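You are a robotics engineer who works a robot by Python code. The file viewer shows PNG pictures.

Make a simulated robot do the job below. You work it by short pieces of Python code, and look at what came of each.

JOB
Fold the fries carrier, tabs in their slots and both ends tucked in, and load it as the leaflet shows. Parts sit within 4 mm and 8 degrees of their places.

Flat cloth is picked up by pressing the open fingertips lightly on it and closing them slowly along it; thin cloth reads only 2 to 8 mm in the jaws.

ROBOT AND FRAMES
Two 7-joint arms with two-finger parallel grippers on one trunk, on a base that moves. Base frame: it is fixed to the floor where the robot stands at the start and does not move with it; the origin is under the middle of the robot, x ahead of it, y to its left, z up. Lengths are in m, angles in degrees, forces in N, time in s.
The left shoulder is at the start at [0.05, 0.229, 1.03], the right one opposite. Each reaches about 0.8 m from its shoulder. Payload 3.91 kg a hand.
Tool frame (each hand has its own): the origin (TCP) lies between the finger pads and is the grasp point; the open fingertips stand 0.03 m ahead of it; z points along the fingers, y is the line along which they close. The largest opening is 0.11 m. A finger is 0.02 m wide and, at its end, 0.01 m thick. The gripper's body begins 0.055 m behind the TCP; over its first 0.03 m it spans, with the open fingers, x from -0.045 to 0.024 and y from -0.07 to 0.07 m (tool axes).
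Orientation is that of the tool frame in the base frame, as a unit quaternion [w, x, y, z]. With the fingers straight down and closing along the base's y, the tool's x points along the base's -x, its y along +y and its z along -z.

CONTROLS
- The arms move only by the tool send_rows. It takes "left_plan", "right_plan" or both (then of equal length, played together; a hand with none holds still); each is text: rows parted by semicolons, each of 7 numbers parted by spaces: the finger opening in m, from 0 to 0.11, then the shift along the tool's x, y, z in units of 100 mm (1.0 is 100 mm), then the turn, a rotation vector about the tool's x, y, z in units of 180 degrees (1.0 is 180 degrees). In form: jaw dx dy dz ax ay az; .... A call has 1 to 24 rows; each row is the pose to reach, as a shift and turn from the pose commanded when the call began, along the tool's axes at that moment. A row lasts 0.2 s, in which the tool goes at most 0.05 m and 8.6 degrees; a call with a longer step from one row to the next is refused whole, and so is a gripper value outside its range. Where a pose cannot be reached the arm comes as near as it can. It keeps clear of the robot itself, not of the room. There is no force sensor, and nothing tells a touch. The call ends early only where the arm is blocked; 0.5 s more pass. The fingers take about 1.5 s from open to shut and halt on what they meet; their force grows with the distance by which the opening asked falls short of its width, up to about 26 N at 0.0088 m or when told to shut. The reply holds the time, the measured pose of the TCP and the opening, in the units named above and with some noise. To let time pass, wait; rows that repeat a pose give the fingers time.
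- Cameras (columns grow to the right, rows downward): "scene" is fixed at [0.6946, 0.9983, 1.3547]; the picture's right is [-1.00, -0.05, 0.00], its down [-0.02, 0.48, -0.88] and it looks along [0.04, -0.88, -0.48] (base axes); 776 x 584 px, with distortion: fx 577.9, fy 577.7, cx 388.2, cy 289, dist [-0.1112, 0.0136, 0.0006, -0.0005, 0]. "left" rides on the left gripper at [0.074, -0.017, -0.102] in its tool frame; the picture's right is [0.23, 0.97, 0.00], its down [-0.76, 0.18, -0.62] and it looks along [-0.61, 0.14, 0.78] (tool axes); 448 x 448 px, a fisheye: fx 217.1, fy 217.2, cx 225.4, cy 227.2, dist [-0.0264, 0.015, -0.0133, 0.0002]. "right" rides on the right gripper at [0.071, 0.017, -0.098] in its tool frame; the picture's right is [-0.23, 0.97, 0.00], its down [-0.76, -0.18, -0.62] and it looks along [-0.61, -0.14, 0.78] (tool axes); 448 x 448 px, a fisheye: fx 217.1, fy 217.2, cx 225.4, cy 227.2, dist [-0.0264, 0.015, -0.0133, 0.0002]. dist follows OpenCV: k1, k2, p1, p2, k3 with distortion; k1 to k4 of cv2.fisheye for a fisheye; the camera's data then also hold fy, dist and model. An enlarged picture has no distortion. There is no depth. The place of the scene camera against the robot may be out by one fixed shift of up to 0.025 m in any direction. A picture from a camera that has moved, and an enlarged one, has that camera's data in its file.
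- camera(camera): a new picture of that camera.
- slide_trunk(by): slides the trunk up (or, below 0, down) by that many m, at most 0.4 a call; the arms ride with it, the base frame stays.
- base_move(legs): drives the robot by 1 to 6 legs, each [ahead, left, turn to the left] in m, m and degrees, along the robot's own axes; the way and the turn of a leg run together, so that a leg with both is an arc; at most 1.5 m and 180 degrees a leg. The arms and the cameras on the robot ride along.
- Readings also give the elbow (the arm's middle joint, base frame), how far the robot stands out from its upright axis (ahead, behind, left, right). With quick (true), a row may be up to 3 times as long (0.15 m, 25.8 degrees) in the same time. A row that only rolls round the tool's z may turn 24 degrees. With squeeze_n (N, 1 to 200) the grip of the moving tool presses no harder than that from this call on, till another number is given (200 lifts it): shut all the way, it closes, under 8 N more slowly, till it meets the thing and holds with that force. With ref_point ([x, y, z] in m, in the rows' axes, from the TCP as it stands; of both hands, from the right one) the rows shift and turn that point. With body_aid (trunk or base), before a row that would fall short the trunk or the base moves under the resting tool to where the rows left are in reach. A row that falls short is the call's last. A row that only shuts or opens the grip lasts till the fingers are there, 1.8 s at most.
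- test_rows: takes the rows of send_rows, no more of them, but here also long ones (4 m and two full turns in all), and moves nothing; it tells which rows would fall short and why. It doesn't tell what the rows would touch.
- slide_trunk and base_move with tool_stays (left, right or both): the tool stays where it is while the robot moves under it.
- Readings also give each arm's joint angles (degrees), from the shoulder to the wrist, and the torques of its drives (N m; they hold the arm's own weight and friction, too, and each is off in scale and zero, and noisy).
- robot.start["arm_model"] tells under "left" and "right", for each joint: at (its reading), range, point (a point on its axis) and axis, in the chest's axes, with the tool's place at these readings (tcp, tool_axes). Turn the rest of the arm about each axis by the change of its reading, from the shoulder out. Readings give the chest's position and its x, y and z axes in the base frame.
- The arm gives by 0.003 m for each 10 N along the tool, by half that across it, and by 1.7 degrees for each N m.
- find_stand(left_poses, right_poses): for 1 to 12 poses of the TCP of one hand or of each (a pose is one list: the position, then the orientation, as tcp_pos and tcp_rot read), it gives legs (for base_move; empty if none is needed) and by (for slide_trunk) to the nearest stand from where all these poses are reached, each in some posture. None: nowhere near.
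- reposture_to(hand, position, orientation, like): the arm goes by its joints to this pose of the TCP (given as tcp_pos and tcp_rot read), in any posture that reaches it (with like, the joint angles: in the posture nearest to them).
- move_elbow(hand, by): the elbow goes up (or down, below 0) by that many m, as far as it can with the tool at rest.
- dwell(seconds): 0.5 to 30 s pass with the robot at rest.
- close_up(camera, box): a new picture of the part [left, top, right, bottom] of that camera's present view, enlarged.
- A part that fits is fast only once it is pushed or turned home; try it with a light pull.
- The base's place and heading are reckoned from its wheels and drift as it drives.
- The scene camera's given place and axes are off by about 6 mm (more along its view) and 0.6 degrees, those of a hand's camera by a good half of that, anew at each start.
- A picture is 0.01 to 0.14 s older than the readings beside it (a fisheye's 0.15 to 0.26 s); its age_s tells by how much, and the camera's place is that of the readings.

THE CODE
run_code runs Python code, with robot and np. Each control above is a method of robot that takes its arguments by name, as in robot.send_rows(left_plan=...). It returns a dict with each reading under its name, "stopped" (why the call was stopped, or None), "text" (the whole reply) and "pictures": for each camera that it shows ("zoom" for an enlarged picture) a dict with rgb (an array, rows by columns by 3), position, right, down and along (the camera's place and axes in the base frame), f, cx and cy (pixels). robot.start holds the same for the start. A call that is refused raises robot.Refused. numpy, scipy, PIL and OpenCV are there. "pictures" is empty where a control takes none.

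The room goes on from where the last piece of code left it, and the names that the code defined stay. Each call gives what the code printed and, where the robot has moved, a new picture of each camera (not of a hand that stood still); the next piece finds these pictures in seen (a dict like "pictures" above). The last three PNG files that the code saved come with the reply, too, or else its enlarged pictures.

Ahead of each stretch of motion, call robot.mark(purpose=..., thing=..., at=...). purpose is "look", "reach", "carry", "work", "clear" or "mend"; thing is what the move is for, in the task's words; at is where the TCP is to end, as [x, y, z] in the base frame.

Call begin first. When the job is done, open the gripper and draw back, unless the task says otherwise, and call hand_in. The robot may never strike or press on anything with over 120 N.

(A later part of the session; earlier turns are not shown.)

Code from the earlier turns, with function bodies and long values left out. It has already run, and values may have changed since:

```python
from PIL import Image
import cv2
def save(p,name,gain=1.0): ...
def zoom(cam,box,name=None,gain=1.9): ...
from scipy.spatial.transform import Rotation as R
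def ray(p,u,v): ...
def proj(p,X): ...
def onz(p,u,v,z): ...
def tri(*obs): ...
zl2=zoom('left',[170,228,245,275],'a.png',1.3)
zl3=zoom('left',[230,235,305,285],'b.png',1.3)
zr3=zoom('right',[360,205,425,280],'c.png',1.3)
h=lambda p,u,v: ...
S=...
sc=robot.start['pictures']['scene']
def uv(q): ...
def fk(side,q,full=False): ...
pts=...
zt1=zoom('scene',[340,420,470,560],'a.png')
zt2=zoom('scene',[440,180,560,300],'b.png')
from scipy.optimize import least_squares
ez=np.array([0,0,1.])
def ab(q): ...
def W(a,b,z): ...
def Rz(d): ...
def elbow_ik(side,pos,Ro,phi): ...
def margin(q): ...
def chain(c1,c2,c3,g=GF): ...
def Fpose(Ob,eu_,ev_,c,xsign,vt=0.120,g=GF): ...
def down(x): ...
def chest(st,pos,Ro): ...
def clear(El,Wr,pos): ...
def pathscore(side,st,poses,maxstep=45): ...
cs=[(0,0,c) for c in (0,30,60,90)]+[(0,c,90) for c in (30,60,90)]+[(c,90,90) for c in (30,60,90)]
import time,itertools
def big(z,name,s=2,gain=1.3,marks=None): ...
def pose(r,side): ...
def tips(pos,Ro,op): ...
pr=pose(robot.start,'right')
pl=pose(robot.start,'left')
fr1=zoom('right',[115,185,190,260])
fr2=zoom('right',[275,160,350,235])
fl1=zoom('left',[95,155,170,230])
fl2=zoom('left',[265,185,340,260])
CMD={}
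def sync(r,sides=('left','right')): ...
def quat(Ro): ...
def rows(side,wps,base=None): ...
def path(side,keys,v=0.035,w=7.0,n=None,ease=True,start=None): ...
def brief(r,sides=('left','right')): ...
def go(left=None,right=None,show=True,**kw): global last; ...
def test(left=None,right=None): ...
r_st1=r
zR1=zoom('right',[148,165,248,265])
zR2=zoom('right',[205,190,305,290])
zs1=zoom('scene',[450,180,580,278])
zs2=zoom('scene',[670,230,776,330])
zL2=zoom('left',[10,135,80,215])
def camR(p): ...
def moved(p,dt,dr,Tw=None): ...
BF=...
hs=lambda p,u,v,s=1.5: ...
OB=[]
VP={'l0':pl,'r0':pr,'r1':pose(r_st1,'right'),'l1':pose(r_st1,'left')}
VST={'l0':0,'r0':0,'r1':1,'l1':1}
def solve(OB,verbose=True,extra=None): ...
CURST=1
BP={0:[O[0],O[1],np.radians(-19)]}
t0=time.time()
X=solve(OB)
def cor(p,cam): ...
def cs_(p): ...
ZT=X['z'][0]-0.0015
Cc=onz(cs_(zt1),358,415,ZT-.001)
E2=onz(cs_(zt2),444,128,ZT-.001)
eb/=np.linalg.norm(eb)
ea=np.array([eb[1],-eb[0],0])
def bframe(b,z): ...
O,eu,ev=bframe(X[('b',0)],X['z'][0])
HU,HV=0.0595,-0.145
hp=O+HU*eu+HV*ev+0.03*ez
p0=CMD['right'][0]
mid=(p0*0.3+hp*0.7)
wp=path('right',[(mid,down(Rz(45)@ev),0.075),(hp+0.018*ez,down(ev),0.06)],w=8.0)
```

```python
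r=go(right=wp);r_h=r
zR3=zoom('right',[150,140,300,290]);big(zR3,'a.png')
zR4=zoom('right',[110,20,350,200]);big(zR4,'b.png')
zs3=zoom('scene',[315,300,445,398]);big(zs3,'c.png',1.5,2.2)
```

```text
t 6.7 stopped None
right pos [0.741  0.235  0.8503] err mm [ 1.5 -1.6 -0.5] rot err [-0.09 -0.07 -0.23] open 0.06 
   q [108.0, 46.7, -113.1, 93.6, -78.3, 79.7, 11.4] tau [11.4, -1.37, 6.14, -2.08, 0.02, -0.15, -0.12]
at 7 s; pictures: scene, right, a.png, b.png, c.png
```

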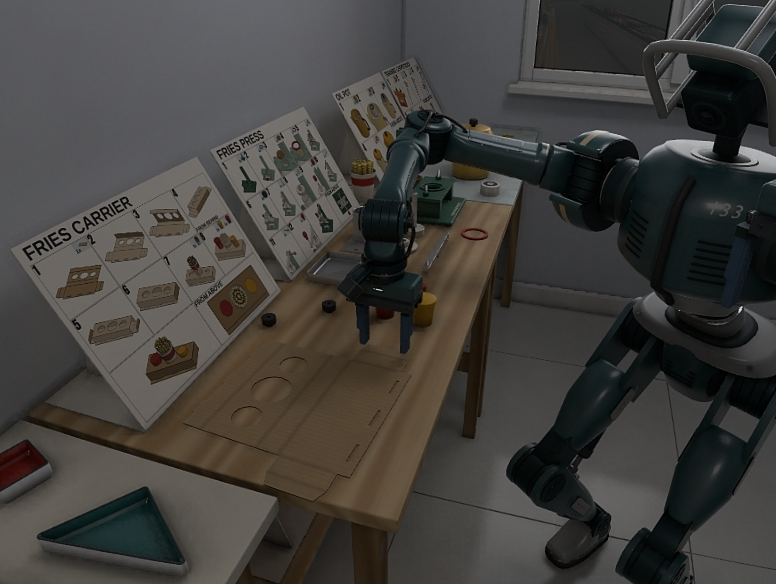

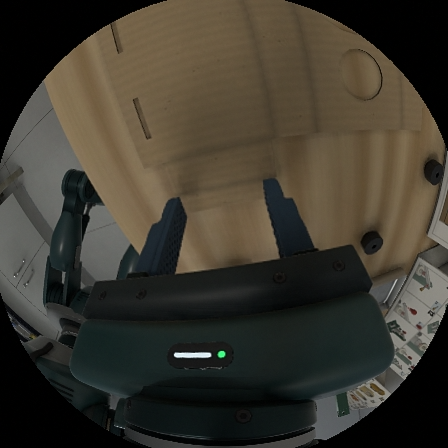

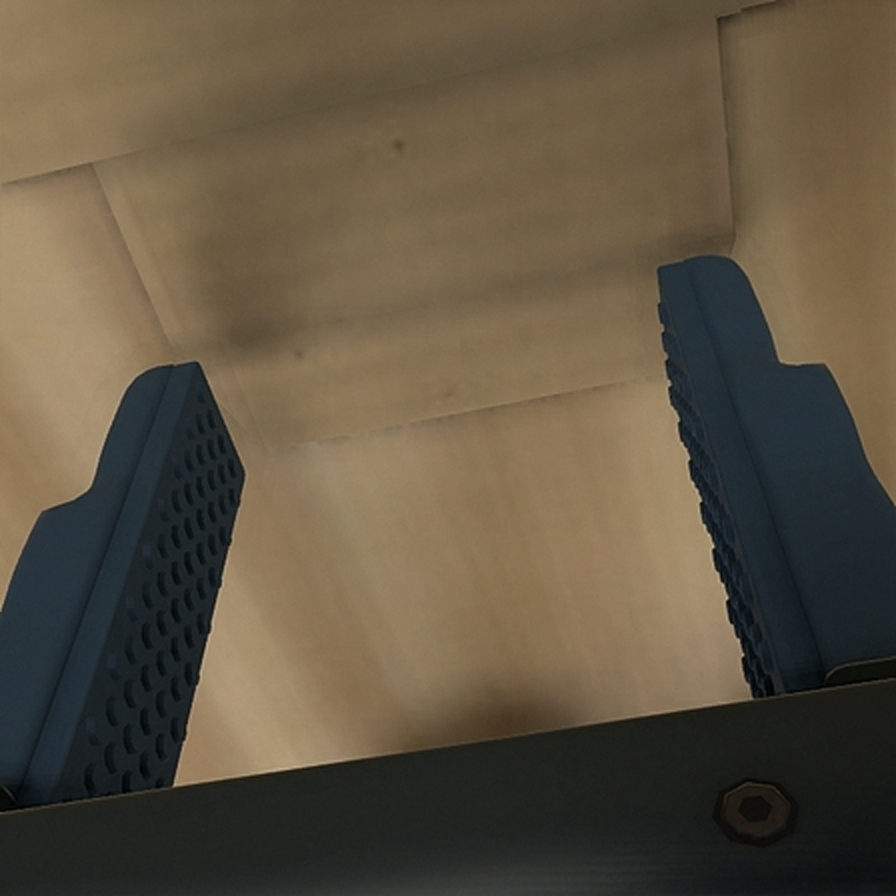

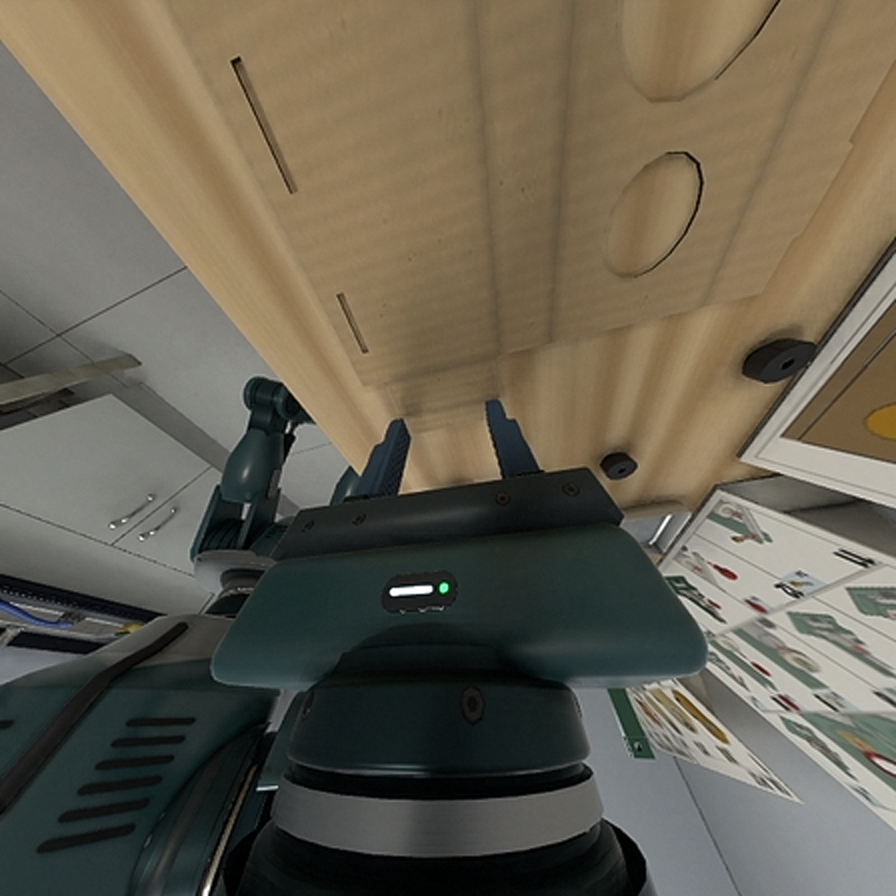

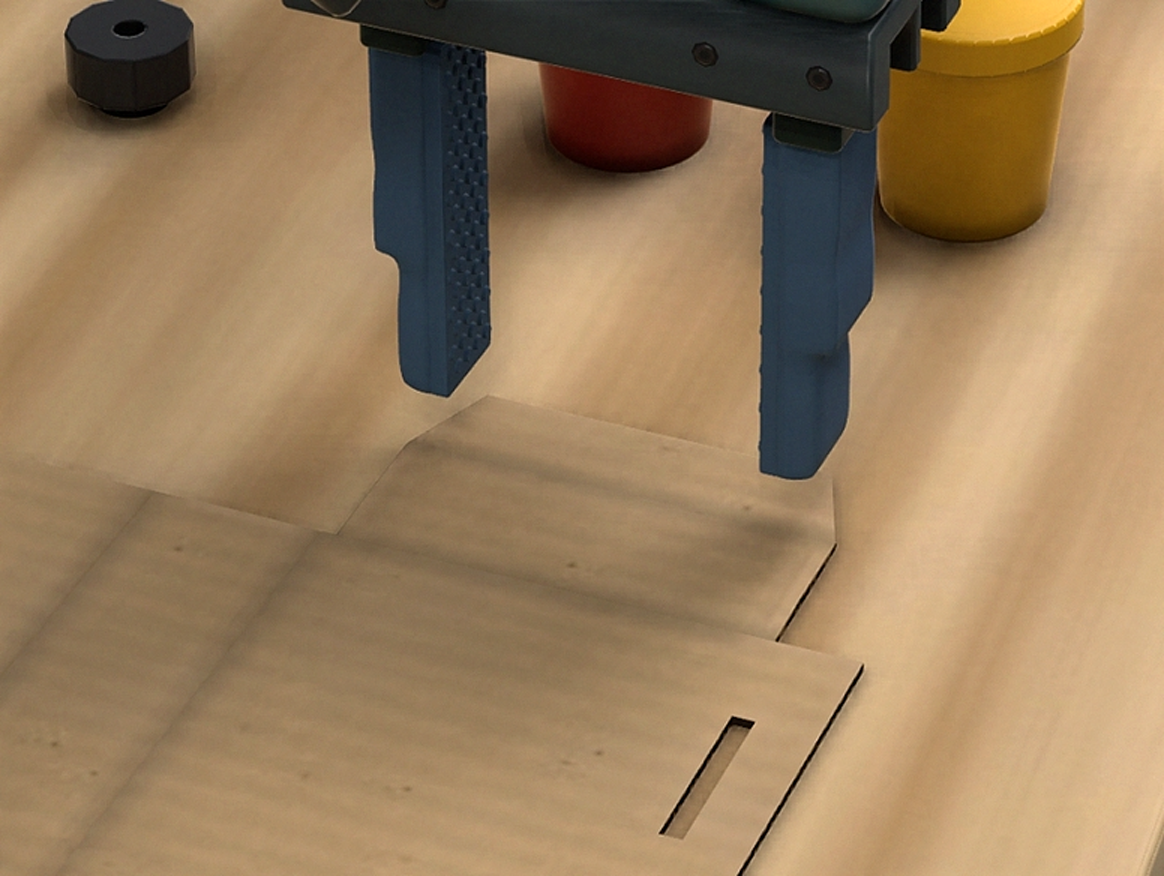

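```python
VP['r2']=pose(r_h,'right');VST['r2']=1
BF['flapR_root_b']=(102.8,-115.8)
for k,o in {'notchR':h(zR3,92,162),'flapR_root_b':h(zR3,718,17),'flapR_t_f':h(zR3,270,453)}.items(): OB.append(('right',1,'r2',('b',0,k),o,1.5))
OB.append(('scene',None,None,('b',0,'flapR_root_b'),S['flapR_root_b'],1.5))
for k,o in {'slotM_lf':h(zR4,230,61),'slotM_lb':h(zR4,241,57),'slotM_rf':h(zR4,291,192),'slotR_lf':h(zR4,337,294),'slotR_rf':h(zR4,363,352),'BR':h(zR4,759,294),'FR':h(zR4,362,388)}.items(): OB.append(('right',1,'r2',('b',0,k),o,0.8))
for o,xs_,ys in [(h(zR3,197,361),1,-1),(h(zR3,246,472),-1,-1),(h(zR3,657,267),1,1)]: OB.append(('right',1,'r2',('f','r2',xs_,ys,.06),o,1.5))
for o,xs_,ys in [(hs(zs3,447,398),1,1),(hs(zs3,490,345),-1,1),(hs(zs3,760,473),1,-1)]: OB.append(('scene',None,None,('f','r2',xs_,ys,.06),o,1.5))
X=solve(OB)
zs4=zoom('scene',[325,215,455,365]);p_,R_=pose(r_h,'right')
big(cs_(zs4),'a.png',1.5,2.8,[p_+R_@np.array(v) for v in [(.071,.017,-.098),(.024,.07,-.055),(.024,-.07,-.055),(.024,.07,-.085),(.024,-.07,-.085),(-.045,-.07,-.055)]])
```

```text
scene [ 0.0055  0.0031 -0.018  -0.0038 -0.0112 -0.0079] +- [0.0023 0.0011 0.0018 0.0011 0.0025 0.0015]
left [ 0.0049 -0.002  -0.0009 -0.0037 -0.0004 -0.0049] +- [0.0004 0.0005 0.0007 0.0026 0.0022 0.0018]
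right [ 0.0023 -0.002  -0.0124  0.0016  0.0046 -0.0032] +- [0.0004 0.0005 0.0007 0.0022 0.002  0.0022]
('st', 0) [ 0.0046 -0.0003  0.0116] +- [0.0017 0.0022 0.0029]
('v', 'l0') [-0.0001  0.      0.0001  0.0007  0.      0.0001] +- [0.0007 0.0007 0.0007 0.0018 0.0019 0.0019]
('v', 'r0') [ 0.0002 -0.0001  0.0001 -0.0004 -0.0006 -0.0002] +- [0.0007 0.0007 0.0007 0.0018 0.0019 0.0018]
('v', 'r1') [ 0.0011 -0.0005 -0.0002 -0.0003 -0.0001 -0.0021] +- [0.0006 0.0006 0.0005 0.0017 0.0018 0.0018]
('v', 'l1') [-0.      0.0007 -0.0006 -0.0001 -0.0011  0.0004] +- [0.0006 0.0007 0.0006 0.0019 0.0019 0.0018]
('v', 'r2') [-0.0011 -0.0002  0.0006  0.0003  0.0004  0.0019] +- [0.0008 0.0006 0.0006 0.002  0.002  0.0019]
('b', 0) [ 0.7312  0.3929 -0.3188] +- [0.0009 0.0006 0.0026]
z [0.8008] +- [0.0008]
scale [1.0009] +- [0.0022]
fin [0.0097 0.0006 0.0302] +- [0.0001 0.0002 0.0005]
rms 0.997490698020395
right r0 ('f', 'r0', 1, -1, 0.11) [ 2.6932 -2.5674]
right r0 ('f', 'r0', -1, -1, 0.11) [ 2.6289 -2.5105]
right r0 ('f', 'r0', 1, 1, 0.11) [ 2.1714 -2.1781]
right r0 ('f', 'r0', -1, 1, 0.11) [ 2.5043 -4.33  ]
right r2 ('b', 0, 'notchR') [-0.9004  2.2626]
right r2 ('b', 0, 'flapR_root_b') [-1.0977  2.4035]
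right r2 ('b', 0, 'flapR_t_f') [-2.2971  1.1936]
right r2 ('f', 'r2', -1, -1, 0.06) [-2.2566  1.5865]
right r2 ('f', 'r2', 1, 1, 0.06) [-4.1825  1.3676]
scene None ('f', 'r2', 1, 1, 0.06) [ 2.7705 -0.3977]
scene None ('f', 'r2', -1, 1, 0.06) [ 2.1887 -1.0509]
at 7 s; pictures: a.png
```

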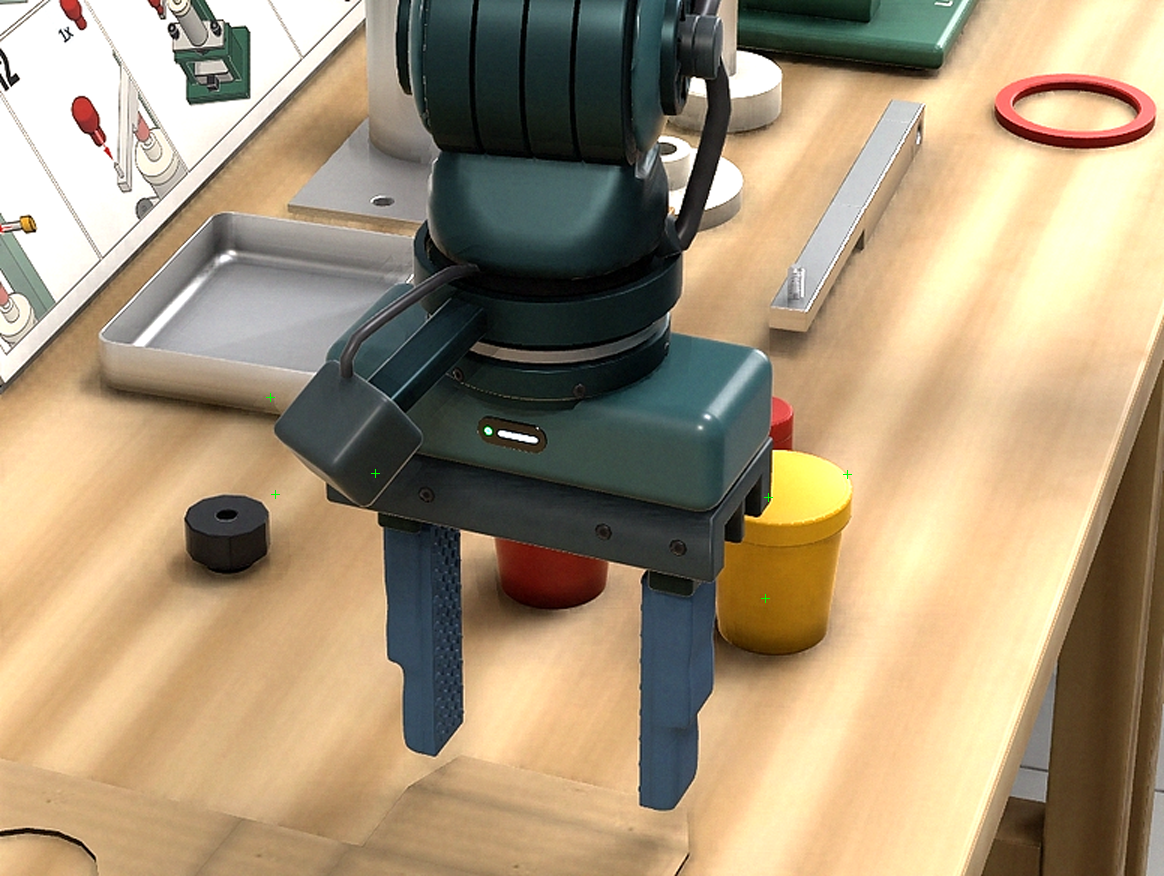

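```python
for v,p in (('r0',fr1),('r1',zR1),('r2',zR3),('l0',fl1),('l1',zL2)):
    p0,R0=VP[v];print(v,R0.T@(p['position']-p0),np.degrees(R.from_matrix(R0.T@camR(p)).as_rotvec()))
def fkw(r,side):
    Rc=np.array(r['chest axes']).T;p,Ro=fk(side,r[side+'_joint angles']);return np.array(r['chest position'])+Rc@p,Rc@Ro
for r_ in (robot.start,r_st1,r_h):
    for s in ('left','right'): print(s,fkw(r_,s)[0]-pose(r_,s)[0],np.degrees(R.from_matrix(fkw(r_,s)[1]@pose(r_,s)[1].T).as_rotvec()))
print(r_h['text'])
```

```text
r0 [ 0.071   0.0144 -0.0977] [-27.3995 -34.5636  98.7219]
r1 [ 0.0711  0.0153 -0.0979] [-27.561  -34.743   98.7213]
r2 [ 0.072   0.0167 -0.0984] [-27.4146 -34.4611  98.6954]
l0 [ 0.0726 -0.0186 -0.1022] [-32.4936 -25.7735  73.7139]
l1 [ 0.0744 -0.0178 -0.1001] [-32.5196 -25.8454  73.713 ]
left [0.0021 0.0008 0.0008] [-0.0721 -0.0116  0.0863]
right [ 0.0006 -0.0005 -0.    ] [-0.0059  0.0276  0.0761]
left [-0.0008  0.001   0.0002] [-0.0247 -0.0588  0.109 ]
right [ 0.0011 -0.0005 -0.0001] [ 0.0545 -0.0435 -0.0939]
left [-0.0005  0.0001 -0.001 ] [-0.0786  0.0471  0.0753]
right [-0.0015  0.0009 -0.0001] [ 0.0516 -0.0199  0.0928]
t: 6.7
left_tcp_pos: [0.3369, 0.5641, 1.1098]
left_tcp_rot: [0.0, -0.338, 0.941, 0.0]
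left_opening: 0.1099
left_joint angles: [129.0, 50.4, -91.1, 95.6, -60.4, 115.4, -128.2]
left_joint torques: [12.71, -4.63, 7.31, -3.55, -0.04, 0.06, -0.18]
left_elbow: [0.0719, 0.6025, 1.1626]
right_tcp_pos: [0.741, 0.235, 0.8503]
right_tcp_rot: [0.001, 0.812, 0.584, 0.0]
right_opening: 0.06
right_joint angles: [108.0, 46.7, -113.1, 93.6, -78.3, 79.7, 11.4]
right_joint torques: [11.4, -1.37, 6.14, -2.08, 0.02, -0.15, -0.12]
right_elbow: [0.6855, -0.0551, 1.0929]
right joints allow a turn about the tool's z of: [160.0, -180.0]
trunk travel left (down, up): [-0.25, 0.253]
robot x, y, heading: [0.1933, 0.1147, 39.9]
stands out: [0.593, 0.295, 0.518, 0.513]
chest position: [0.1956, 0.1153, 1.0277]
chest axes: [[0.7709, 0.637, -0.0001], [-0.637, 0.7709, 0.0], [0.0001, 0.0001, 1.0]]
at 7 s; pictures: none, as the robot has not moved
```

```python
MT={'right':np.array([.071,.017,-.098]),'left':np.array([.074,-.017,-.102])}
MR={'right':R.from_matrix([VP[v][1].T@camR(p) for v,p in (('r0',fr1),('r1',zR1),('r2',zR3))]).mean().as_matrix(),'left':R.from_matrix([VP[v][1].T@camR(p) for v,p in (('l0',fl1),('l1',zL2))]).mean().as_matrix()}
def tool(p,side):
    Ro=camR(p)@MR[side].T;return p['position']-Ro@MT[side],Ro
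a1_,R1_=tool(zR1,'right');a2_,R2_=tool(zR3,'right');m1,Rm1=pose(r_st1,'right')
pred=a1_+R1_@Rm1.T@(CMD['right'][0]-m1);print('cam-derived err',a2_-pred,np.degrees(R.from_matrix(R2_@(R1_@Rm1.T@CMD['right'][1]).T).as_rotvec()))
for v,p,s in (('r0',fr1,'right'),('r1',zR1,'right'),('r2',zR3,'right'),('l0',fl1,'left'),('l1',zL2,'left')): VP[v]=tool(p,s)
X=solve(OB)
```

```text
cam-derived err [-0.0001  0.0007 -0.0007] [-0.0851 -0.0028 -0.128 ]
scene [ 0.0071  0.0049 -0.0154 -0.0019 -0.0134 -0.0088] +- [0.0021 0.0011 0.0016 0.0011 0.0023 0.0015]
left [ 0.0027 -0.0008 -0.0008 -0.0017  0.0015 -0.0037] +- [0.0004 0.0005 0.0007 0.0025 0.0022 0.0017]
right [ 0.0005 -0.0025 -0.0125  0.0003  0.0049 -0.0041] +- [0.0004 0.0005 0.0006 0.0021 0.002  0.0019]
('st', 0) [ 0.0057 -0.0001  0.0134] +- [0.0017 0.0022 0.0029]
('v', 'l0') [-0.0003 -0.0001  0.0001  0.0002  0.0005 -0.0003] +- [0.0007 0.0007 0.0007 0.0018 0.0019 0.0019]
('v', 'r0') [ 0.0004  0.0001  0.0002 -0.0006 -0.0009 -0.0005] +- [0.0007 0.0007 0.0007 0.0018 0.0019 0.0018]
('v', 'r1') [ 0.0004  0.0006 -0.0008  0.0004 -0.0008 -0.0013] +- [0.0005 0.0006 0.0006 0.0017 0.0018 0.0017]
('v', 'l1') [ 0.0001  0.0004 -0.0002  0.0003 -0.0008  0.0008] +- [0.0006 0.0007 0.0006 0.0019 0.0018 0.0018]
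('v', 'r2') [-0.0005 -0.0013  0.0007  0.0006 -0.0011  0.0019] +- [0.0006 0.0008 0.0006 0.002  0.0021 0.0019]
('b', 0) [ 0.731   0.3927 -0.3169] +- [0.0007 0.0007 0.0024]
z [0.8012] +- [0.0008]
scale [0.9988] +- [0.002]
fin [0.0097 0.0008 0.0301] +- [0.0001 0.0002 0.0005]
rms 0.6082905741278204
right r0 ('f', 'r0', -1, 1, 0.11) [-0.2277 -2.5393]
right r2 ('b', 0, 'BR') [ 2.0654 -0.4661]
at 7 s; pictures: none, as the robot has not moved
```

```python
def tnow(side):
    return tool(robot.camera(camera=side)['pictures'][side],side)
def resync(side):
    p,Ro=tnow(side);CMD[side][0]=p;CMD[side][1]=Ro
def brief(r,sides=('left','right')):
    print('t',r['t'],'stopped',r['stopped'])
    for s in sides:
        p,Ro=tool(r['pictures'][s],s) if s in r['pictures'] else tnow(s);c=CMD[s]
        print(s,'pos',p,'err mm',np.round((p-c[0])*1000,1),'(read',np.round((pose(r,s)[0]-c[0])*1000,1),') rot err',np.round(np.degrees(R.from_matrix(Ro@c[1].T).as_rotvec()),2),'open',r[s+'_opening'],'\n   q',r[s+'_joint angles'],'tau',r[s+'_joint torques'])
resync('right')
ZC=X['z'][0];ZT=ZC-0.0015
Cc=onz(cs_(zt1),358,415,ZT-.001);E2=onz(cs_(zt2),444,128,ZT-.001)
eb=(Cc-E2);eb/=np.linalg.norm(eb);ea=np.array([eb[1],-eb[0],0]);print(Cc,np.degrees(np.arctan2(ea[1],ea[0])))
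O,eu,ev=bframe(X[('b',0)],ZC)
hp=O+HU*eu+HV*ev+(0.03-0.0025)*ez;print(hp)
robot.mark(purpose='reach',thing='right end flap of the fries carrier',at=hp.round(3).tolist())
wp=path('right',[(hp,down(ev),0.06)],n=4)
r=go(right=wp)
```

```text
[0.7028 0.5632 0.7987] -14.019591594317326
[0.7423 0.2363 0.8287]
t 7.8 stopped None
right pos [0.7424 0.2367 0.8309] err mm [0.  0.3 2.2] (read [-0.1  0.4  3.6] ) rot err [ 0.11 -0.13  0.21] open 0.0599 
   q [105.7, 46.4, -113.5, 93.0, -79.7, 77.6, 10.7] tau [8.56, -2.46, 4.61, -1.64, 0.04, -0.3, -0.16]
at 8 s; pictures: scene, right
```

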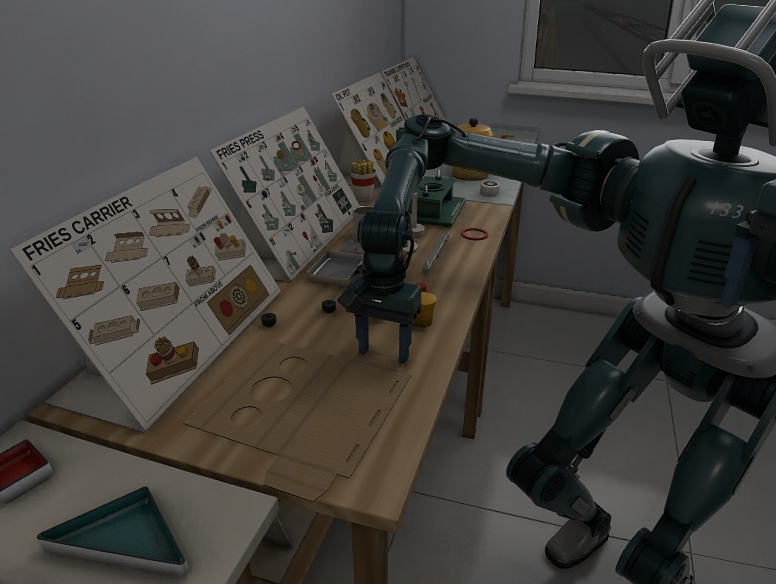

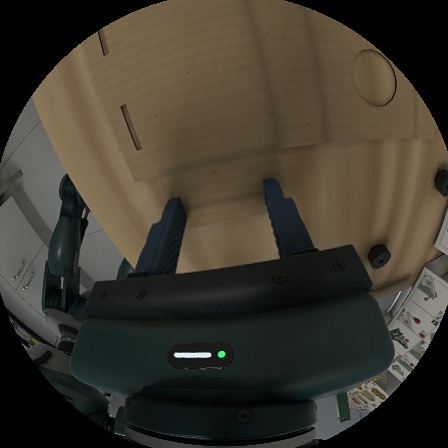

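```python
st=(0.1956,0.115,39.55,1.03);print('stand ab',ab(np.array([st[0],st[1],0])))
eu2=eb.copy();ev2=-ea
np.set_printoptions(precision=1)
for b in (-0.32,-0.295,-0.27):
  for tz in (1.03,1.08):
    O2=W(0.080,b,ZC);s_=(*st[:3],tz)
    ml,Q=pathscore('left',s_,[Fpose(O2,eu2,ev2,c,-1) for c in cs]);mr,Qr=pathscore('right',s_,[(O2+HU*eu2+HV*ev2+0.03*ez,down(ev2))]);print(b,tz,round(ml,1),round(mr,1),Q[0],Q[-1],Qr[0])
np.set_printoptions(precision=4)
O2=W(0.080,-0.295,ZC)
th0=np.arctan2(eu[1],eu[0]);th1=np.arctan2(eu2[1],eu2[0]);print(np.degrees(th1-th0))
c0=O+0.122*eu;c1_=O2+0.122*eu2
outl=np.array([(0,-115),(17,-115),(17,-147),(25,-167),(95,-167),(103,-147),(103,-115),(266,-115),(266,115),(103,115),(103,147),(95,167),(25,167),(17,147),(17,115),(0,115),(0,-115)])/1000
def dragpose(t):
    th=th0+(th1-th0)*t;e1=np.array([np.cos(th),np.sin(th),0]);e2=np.cross(ez,e1)
    c=c0+(c1_-c0)*(1-(1-t)**1.4)-eb*0.012*np.sin(np.pi*t)
    return c-0.122*e1,e1,e2
obs={k:onz(cs_(sc),u,v,ZT) for k,(u,v) in {'knob1':(269,324),'knob2':(329,310),'red':(385,313),'yel':(424,321),'leafL':(146,430),'leafR':(281,287),'white':(276,498)}.items()}
print({k:ab(v).round(3) for k,v in obs.items()})
im=np.full((800,800,3),255,np.uint8);px=lambda q:(int(650+ab(q)[1]*-1000-500),int(600-ab(q)[0]*1000))
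cv2.polylines(im,[np.array([px(W(0,-.6,0)),px(W(0,0,0)),px(W(.55,0,0))])],False,(0,0,0),2);cv2.polylines(im,[np.array([px(W(.15,.15,0)),px(W(.15,.012,0)),px(W(.55,.012,0))])],False,(0,0,0),2)
for k,v in obs.items(): cv2.circle(im,px(v),23 if k in('red','yel') else 11,(255,0,0),2)
for t in np.linspace(0,1,9):
    o,e1,e2=dragpose(t);cv2.polylines(im,[np.array([px(o+a*e1+b*e2) for a,b in outl])],True,(0,int(200*t),int(255*(1-t))),1);cv2.circle(im,px(o+HU*e1+HV*e2),3,(0,0,0),-1)
Image.fromarray(im).save('a.png')
```

```text
stand ab [-0.3835 -0.5577]
-0.32 1.03 29.6 33.0 [ 57.6  31.5 -82.9  79.9  50.3  15.  103.6] [  61.7   20.3 -103.4  110.2  -45.   -43.9  -74.3] [ 100.1   34.4 -114.    56.2  107.3  -79.8   72.1]
-0.32 1.08 29.9 35.0 [ 53.6  27.9 -83.9  71.5  43.6  21.3 107.4] [ 41.2  20.8 -88.1 102.9 -56.1 -30.2 -80.6] [  88.9   35.2 -101.    54.8  -84.    80.  -107.2]
-0.295 1.03 31.3 33.8 [ 65.1  31.1 -93.2  74.6  55.7  21.6 106. ] [  61.1   23.3 -100.8  108.9  -46.7  -39.1  -72.5] [  97.9   28.6 -112.6   47.3  108.   -81.2   69.4]
-0.295 1.08 37.3 35.2 [ 60.3  27.  -93.6  65.9  50.2  27.4 108.9] [ 40.4  22.6 -84.4 101.5 -57.6 -25.5 -78.8] [  92.3   27.9 -111.8   45.6  106.3  -76.8   69. ]
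-0.27 1.03 33.4 31.9 [ 65.3  30.  -92.1  68.7  44.6  23.8 117.8] [  34.5   23.1  -68.7  107.1  -26.   -18.5 -114.5] [  95.4   21.6 -111.4   35.4  108.8  -83.1   65.3]
-0.27 1.08 39.5 31.1 [ 60.6  25.6 -92.3  59.4  41.3  29.9 118.6] [ 47.9  24.7 -90.7  99.8 -62.  -27.6 -66.9] [  87.2   21.3 -100.1   33.1   98.   -81.7   65. ]
94.13477129128874
{'knob1': array([ 0.346, -0.34 ]), 'knob2': array([ 0.261, -0.419]), 'red': array([ 0.158, -0.441]), 'yel': array([ 0.082, -0.436]), 'leafL': array([ 0.381, -0.035]), 'leafR': array([ 0.389, -0.473]), 'white': array([0.151, 0.014])}
at 8 s; pictures: a.png
```

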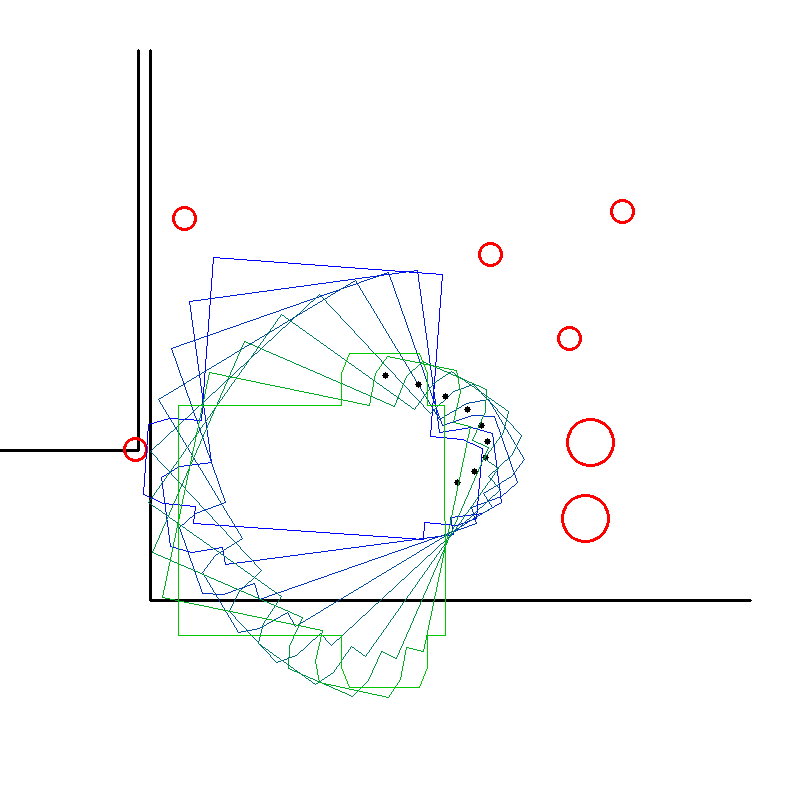

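```python
def holdpose(t,dz=-0.0025):
    o,e1,e2=dragpose(t);return (o+HU*e1+HV*e2+(0.03+dz)*ez,down(e2),0.06)
robot.mark(purpose='carry',thing='fries carrier blank, turned to overhang the table edge',at=holdpose(1)[0].round(3).tolist())
wp=[holdpose(t) for t in (0.02,0.06,0.12,0.18,0.23,0.25)]
r=go(right=wp)
def outline(o,e1,e2): return [o+a*e1+b*e2 for a,b in outl]
z=zoom('scene',[170,300,450,520]);big(cs_(z),'a.png',1.5,2.0,outline(*dragpose(.25)))
```

```text
t 9.5 stopped None
right pos [0.7598 0.2059 0.8327] err mm [-0.5  2.6  4. ] (read [0.  2.  3.6] ) rot err [0.15 0.01 0.01] open 0.0599 
   q [105.2, 52.0, -112.4, 93.8, -81.2, 79.2, -16.7] tau [8.15, -0.66, 4.11, -2.0, -0.41, -0.07, -0.08]
at 9 s; pictures: scene, right, a.png
```

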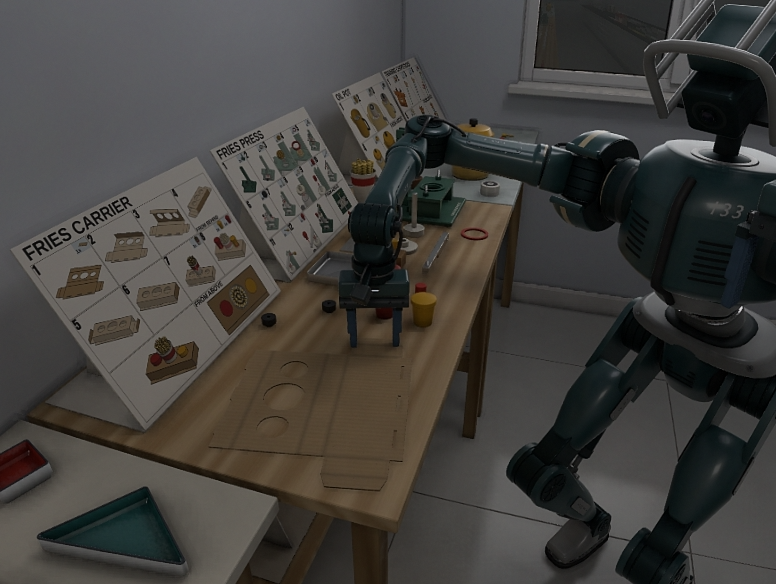

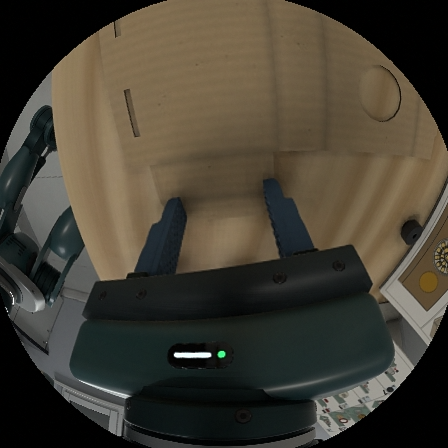

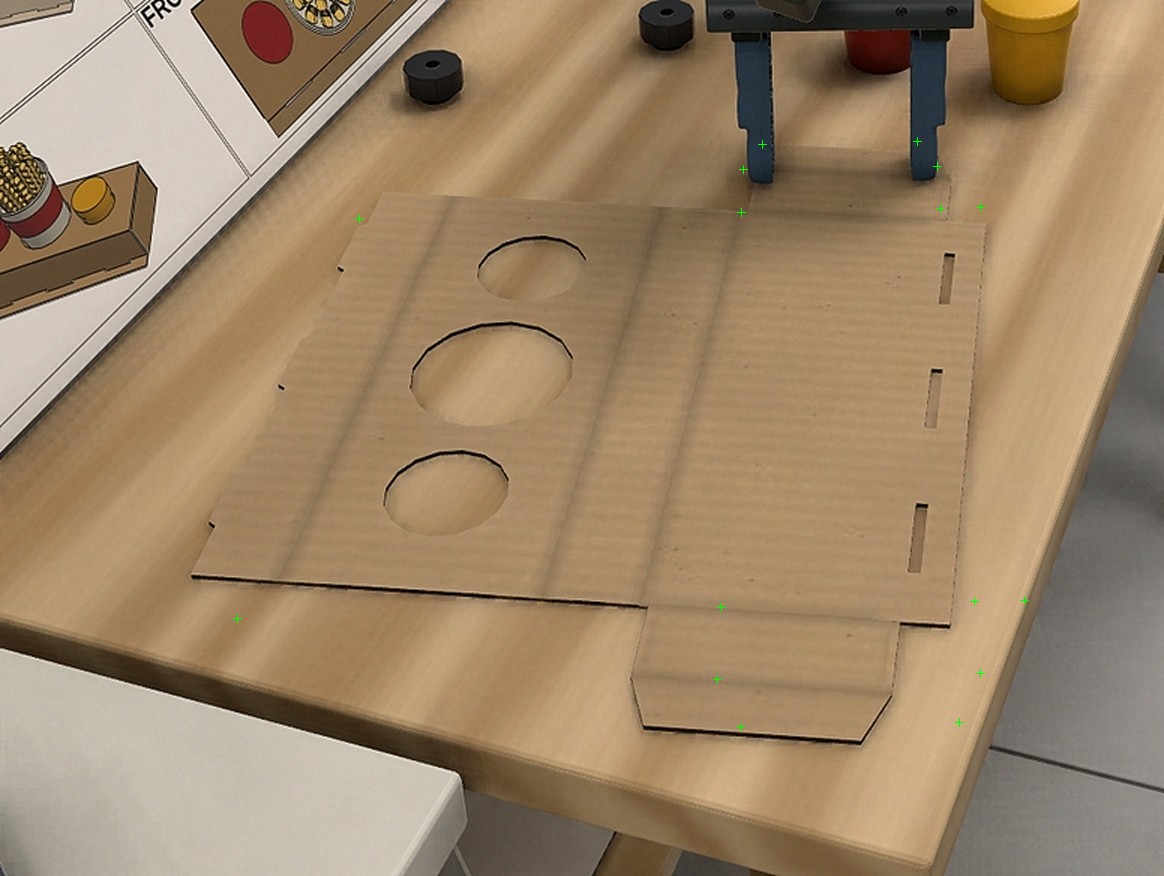

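```python
def fitblank(obs,z=None):
    z=ZC if z is None else z
    A=np.array([BF[k] for k in obs])/1000;B=np.array([onz(*o,z)[:2] for o in obs.values()])
    a=A-A.mean(0);b=B-B.mean(0);th=np.arctan2((a[:,0]*b[:,1]-a[:,1]*b[:,0]).sum(),(a*b).sum());Rm=Rz(np.degrees(th))[:2,:2]
    t=B.mean(0)-Rm@A.mean(0);e=(A@Rm.T+t-B)*1000
    print('blank',t,'deg',round(np.degrees(th),2),'res',np.abs(e).max().round(2),'ab',ab(np.r_[t,0]))
    return bframe([*t,th],z)
zc=cs_(z)
fb=fitblank({'FR':hs(zc,985,224),'FL':hs(zc,949,624),'BL':hs(zc,191,574),'flapL_t_f':hs(zc,861,740),'flapL_t_b':hs(zc,643,725),'slotR_rf':hs(zc,955,254)})
def rel(fb,side='right'):
    p,Ro=CMD[side][:2];o,e1,e2=fb
    print('hand u,v',(p-o)@e1,(p-o)@e2,'yaw',np.degrees(np.arctan2(-Ro[:,0]@e1,Ro[:,0]@e2)))
rel(fb)
z=zoom('right',[130,130,310,260]);big(z,'a.png',2,1.6)
```

```text
blank [0.6984 0.3541] deg -1.48 res 0.5 ab [ 0.0464 -0.2039]
hand u,v 0.06577031243171211 -0.14923181791978804 yaw 6.859677425265764
at 9 s; pictures: a.png
```

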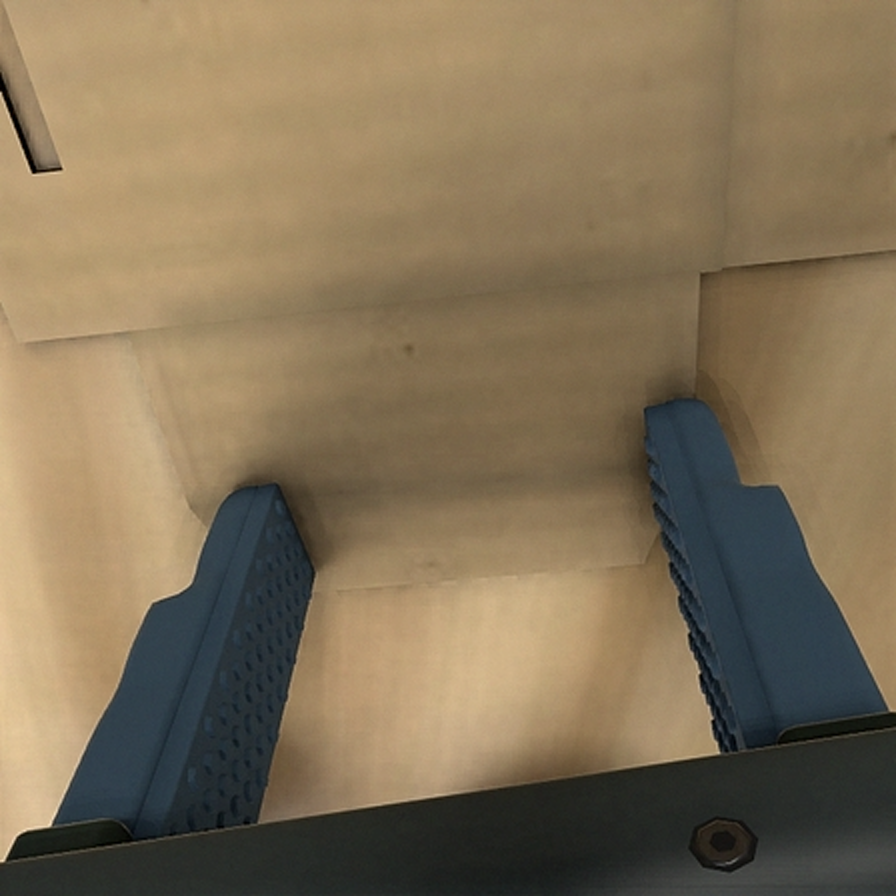

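```python
def dragplan(fb,goal,ts,dz,bulge=0.0,comp=0.0,pw=1.0):
    o,e1,e2=fb;p,Ro,j=CMD['right'];B0=np.stack([e1,e2,ez],1)
    pl_=B0.T@(p-o);Rl=B0.T@Ro
    a0=np.arctan2(e1[1],e1[0]);a1=np.arctan2(goal[1][1],goal[1][0])+np.radians(comp)
    ca=o+0.122*e1;cb=goal[0]+0.122*goal[1];out=[]
    for t in ts:
        B=Rz(np.degrees(a0+(a1-a0)*t));c=ca+(cb-ca)*(1-(1-t)**pw)-eb*bulge*np.sin(np.pi*t)
        q=c-0.122*B[:,0]+B@pl_;q[2]=0.831+dz;out.append((q,B@Rl,j))
    return out
goal=(O2,eu2,ev2)
wp=dragplan(fb,goal,(0.0,0.04,0.11,0.18,0.25,0.32,0.38,0.42),-0.0055,bulge=0.008,pw=1.4)
r=go(right=wp)
z=zoom('scene',[170,300,490,560]);big(z,'a.png',1.5,2.0)
z2=zoom('right',[130,130,310,260]);big(z2,'b.png',2,1.6)
```

```text
t 11.5 stopped None
right pos [0.8029 0.2005 0.8321] err mm [-0.7  0.6  6.6] (read [-0.6  0.8  6.4] ) rot err [0.26 0.16 0.04] open 0.0593 
   q [102.4, 50.6, -110.5, 83.6, -80.6, 80.1, -57.8] tau [7.02, -2.17, 3.22, -2.34, -0.5, -0.68, -0.21]
at 11 s; pictures: scene, right, a.png, b.png
```

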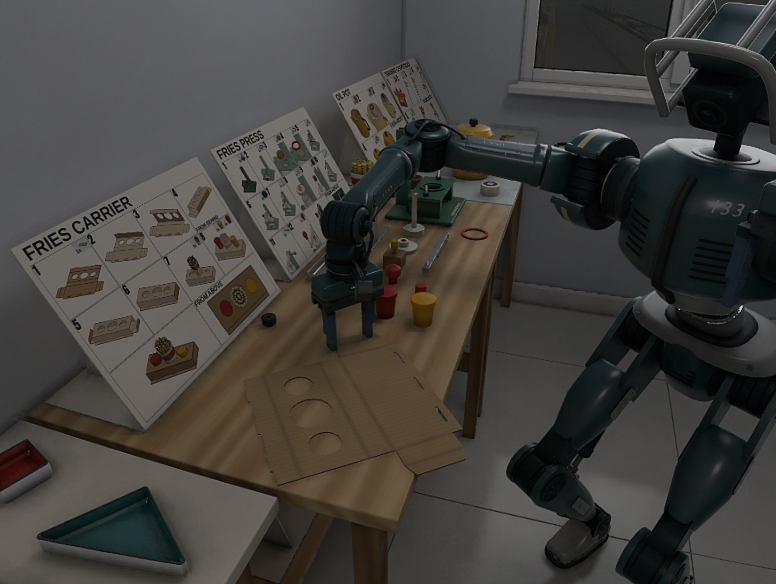

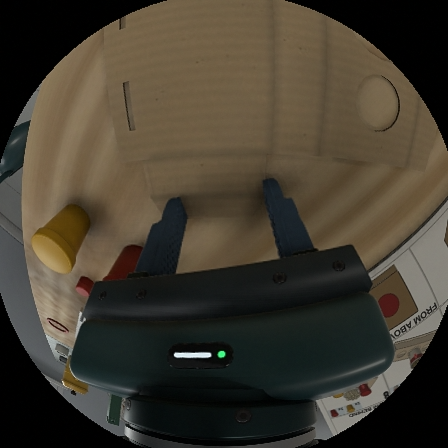

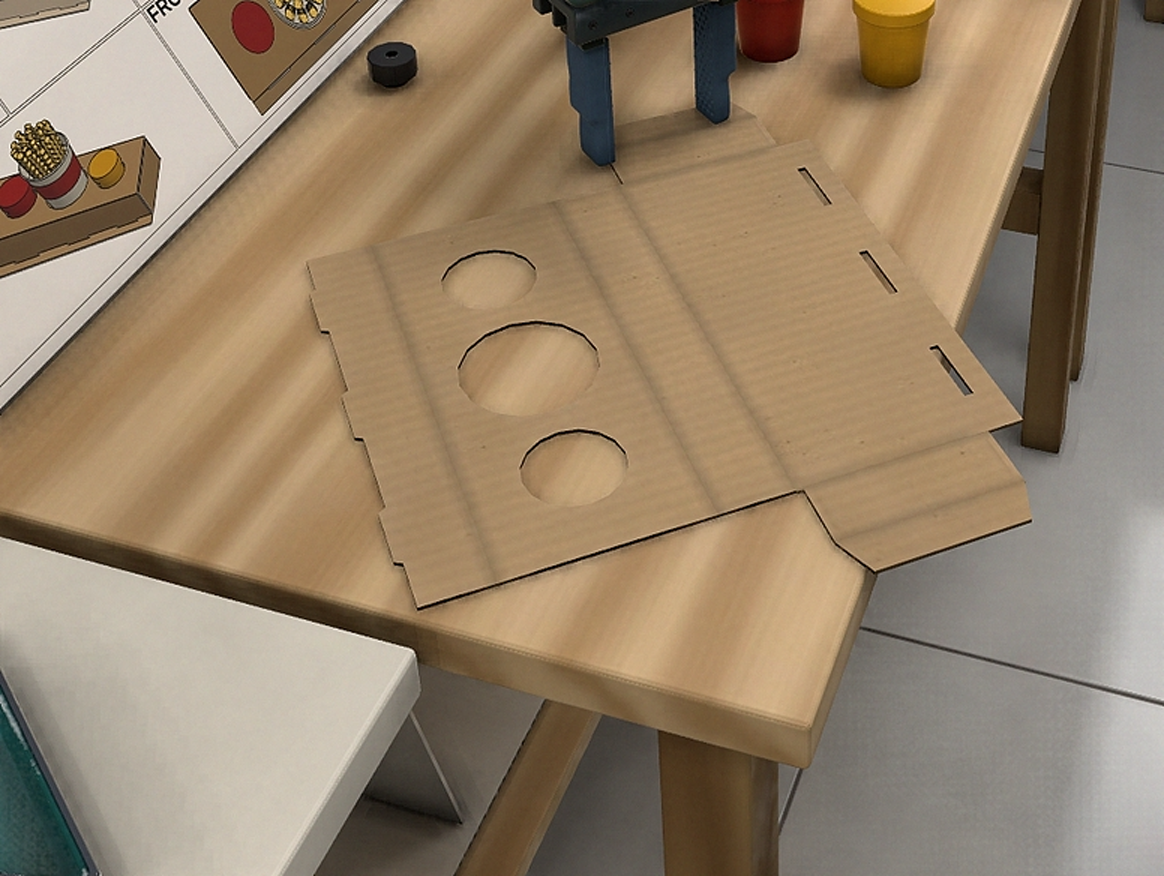

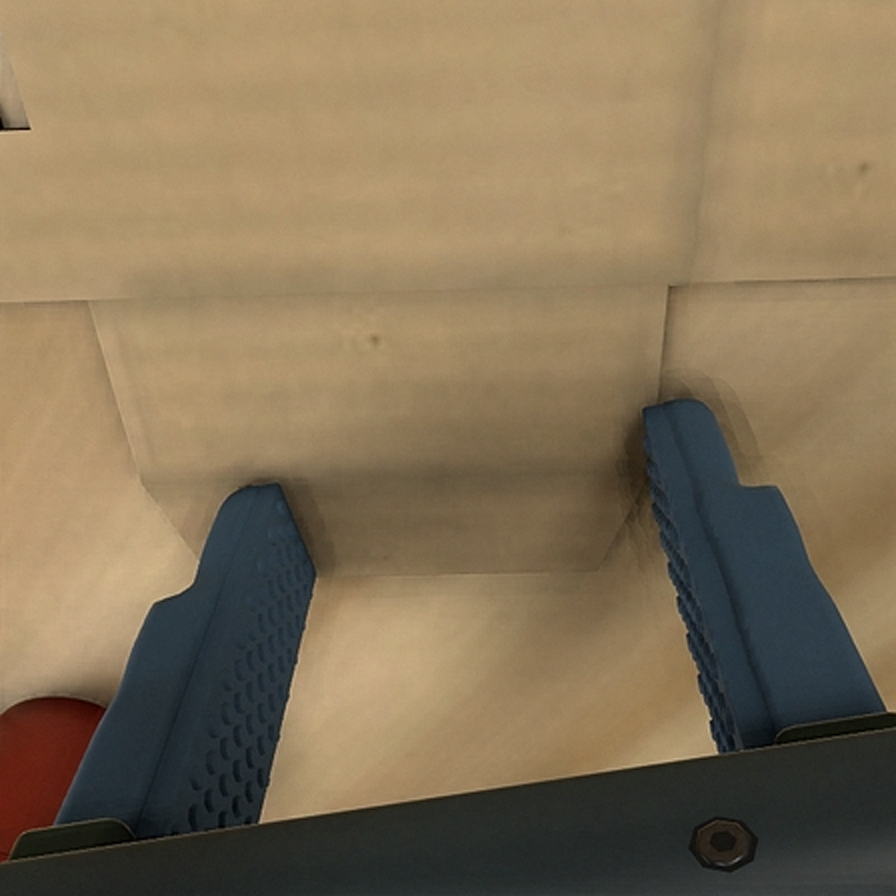

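```python
zc=cs_(z)
fb=fitblank({'FR':hs(zc,811,141),'FL':hs(zc,1021,418),'BL':hs(zc,418,606),'BR':hs(zc,307,262),'flapL_t_f':hs(zc,1031,518),'flapL_t_b':hs(zc,875,570)})
rel(fb)
o,e1,e2=fb;hp_=o+HU*e1+HV*e2;hg=O2+HU*eu2+HV*ev2
print('remaining',(hg-hp_)@e1,(hg-hp_)@e2,(hg-hp_)@eu2,(hg-hp_)@ev2,np.degrees(th1-np.arctan2(e1[1],e1[0])))
```

```text
blank [0.6708 0.3006] deg 26.48 res 1.62 ab [ 0.0325 -0.2625]
hand u,v 0.07402789901246208 -0.149322689390717 yaw 11.431545965439359
remaining 0.10441148909876648 0.04055897208794425 0.09865194907035427 -0.05305263628956341 49.499106958538334
at 11 s; pictures: none, as the robot has not moved
```

```python
p,Ro,_=CMD['right']
def onblank(fb,u,v,yaw,z):
    o,e1,e2=fb;q=o+u*e1+v*e2;q[2]=z;return q,down(Rz(yaw)@e2)
up=p.copy();up[2]=0.836
s1=onblank(fb,0.049,-0.143,-5,0.837);s2=onblank(fb,0.049,-0.143,-5,0.8255)
wp=[(up,Ro,0.06)]+path('right',[(*s1,0.046)],start=(up,Ro,0.06),n=3,ease=False)+[(s2[0]+0.004*ez,s2[1],0.046),(*s2,0.046)]
a0=np.arctan2(fb[1][1],fb[1][0]);ca=fb[0]+0.122*fb[1];cb=O2+0.122*eu2
for t in (0.03,0.11,0.21,0.32,0.43,0.54,0.65,0.76,0.87,0.96,1.0):
    B=Rz(np.degrees(a0+(th1-a0)*t));c=ca+(cb-ca)*t
    wp.append((*onblank((c-0.122*B[:,0],B[:,0],B[:,1]),0.049+0.015*t,-0.143-0.002*t,-5+6.5*t,0.8255),0.046))
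robot.mark(purpose='carry',thing='fries carrier blank, turned to overhang the table edge',at=wp[-1][0].round(3).tolist())
r=go(right=wp)
z=zoom('scene',[200,300,520,560]);big(z,'a.png',1.5,2.0)
z2=zoom('right',[130,130,310,260]);big(z2,'b.png',2,1.6)
```

```text
t 15.3 stopped None
right pos [0.8647 0.2838 0.8322] err mm [-0.5 -0.7  6.7] (read [-0.1 -0.6  5.2] ) rot err [-0.02 -0.17 -0.46] open 0.0457 
   q [95.6, 28.3, -106.2, 45.7, -77.1, 83.8, -111.4] tau [9.49, -3.13, 2.9, -1.23, 0.38, -1.03, -0.09]
at 15 s; pictures: scene, right, a.png, b.png
```

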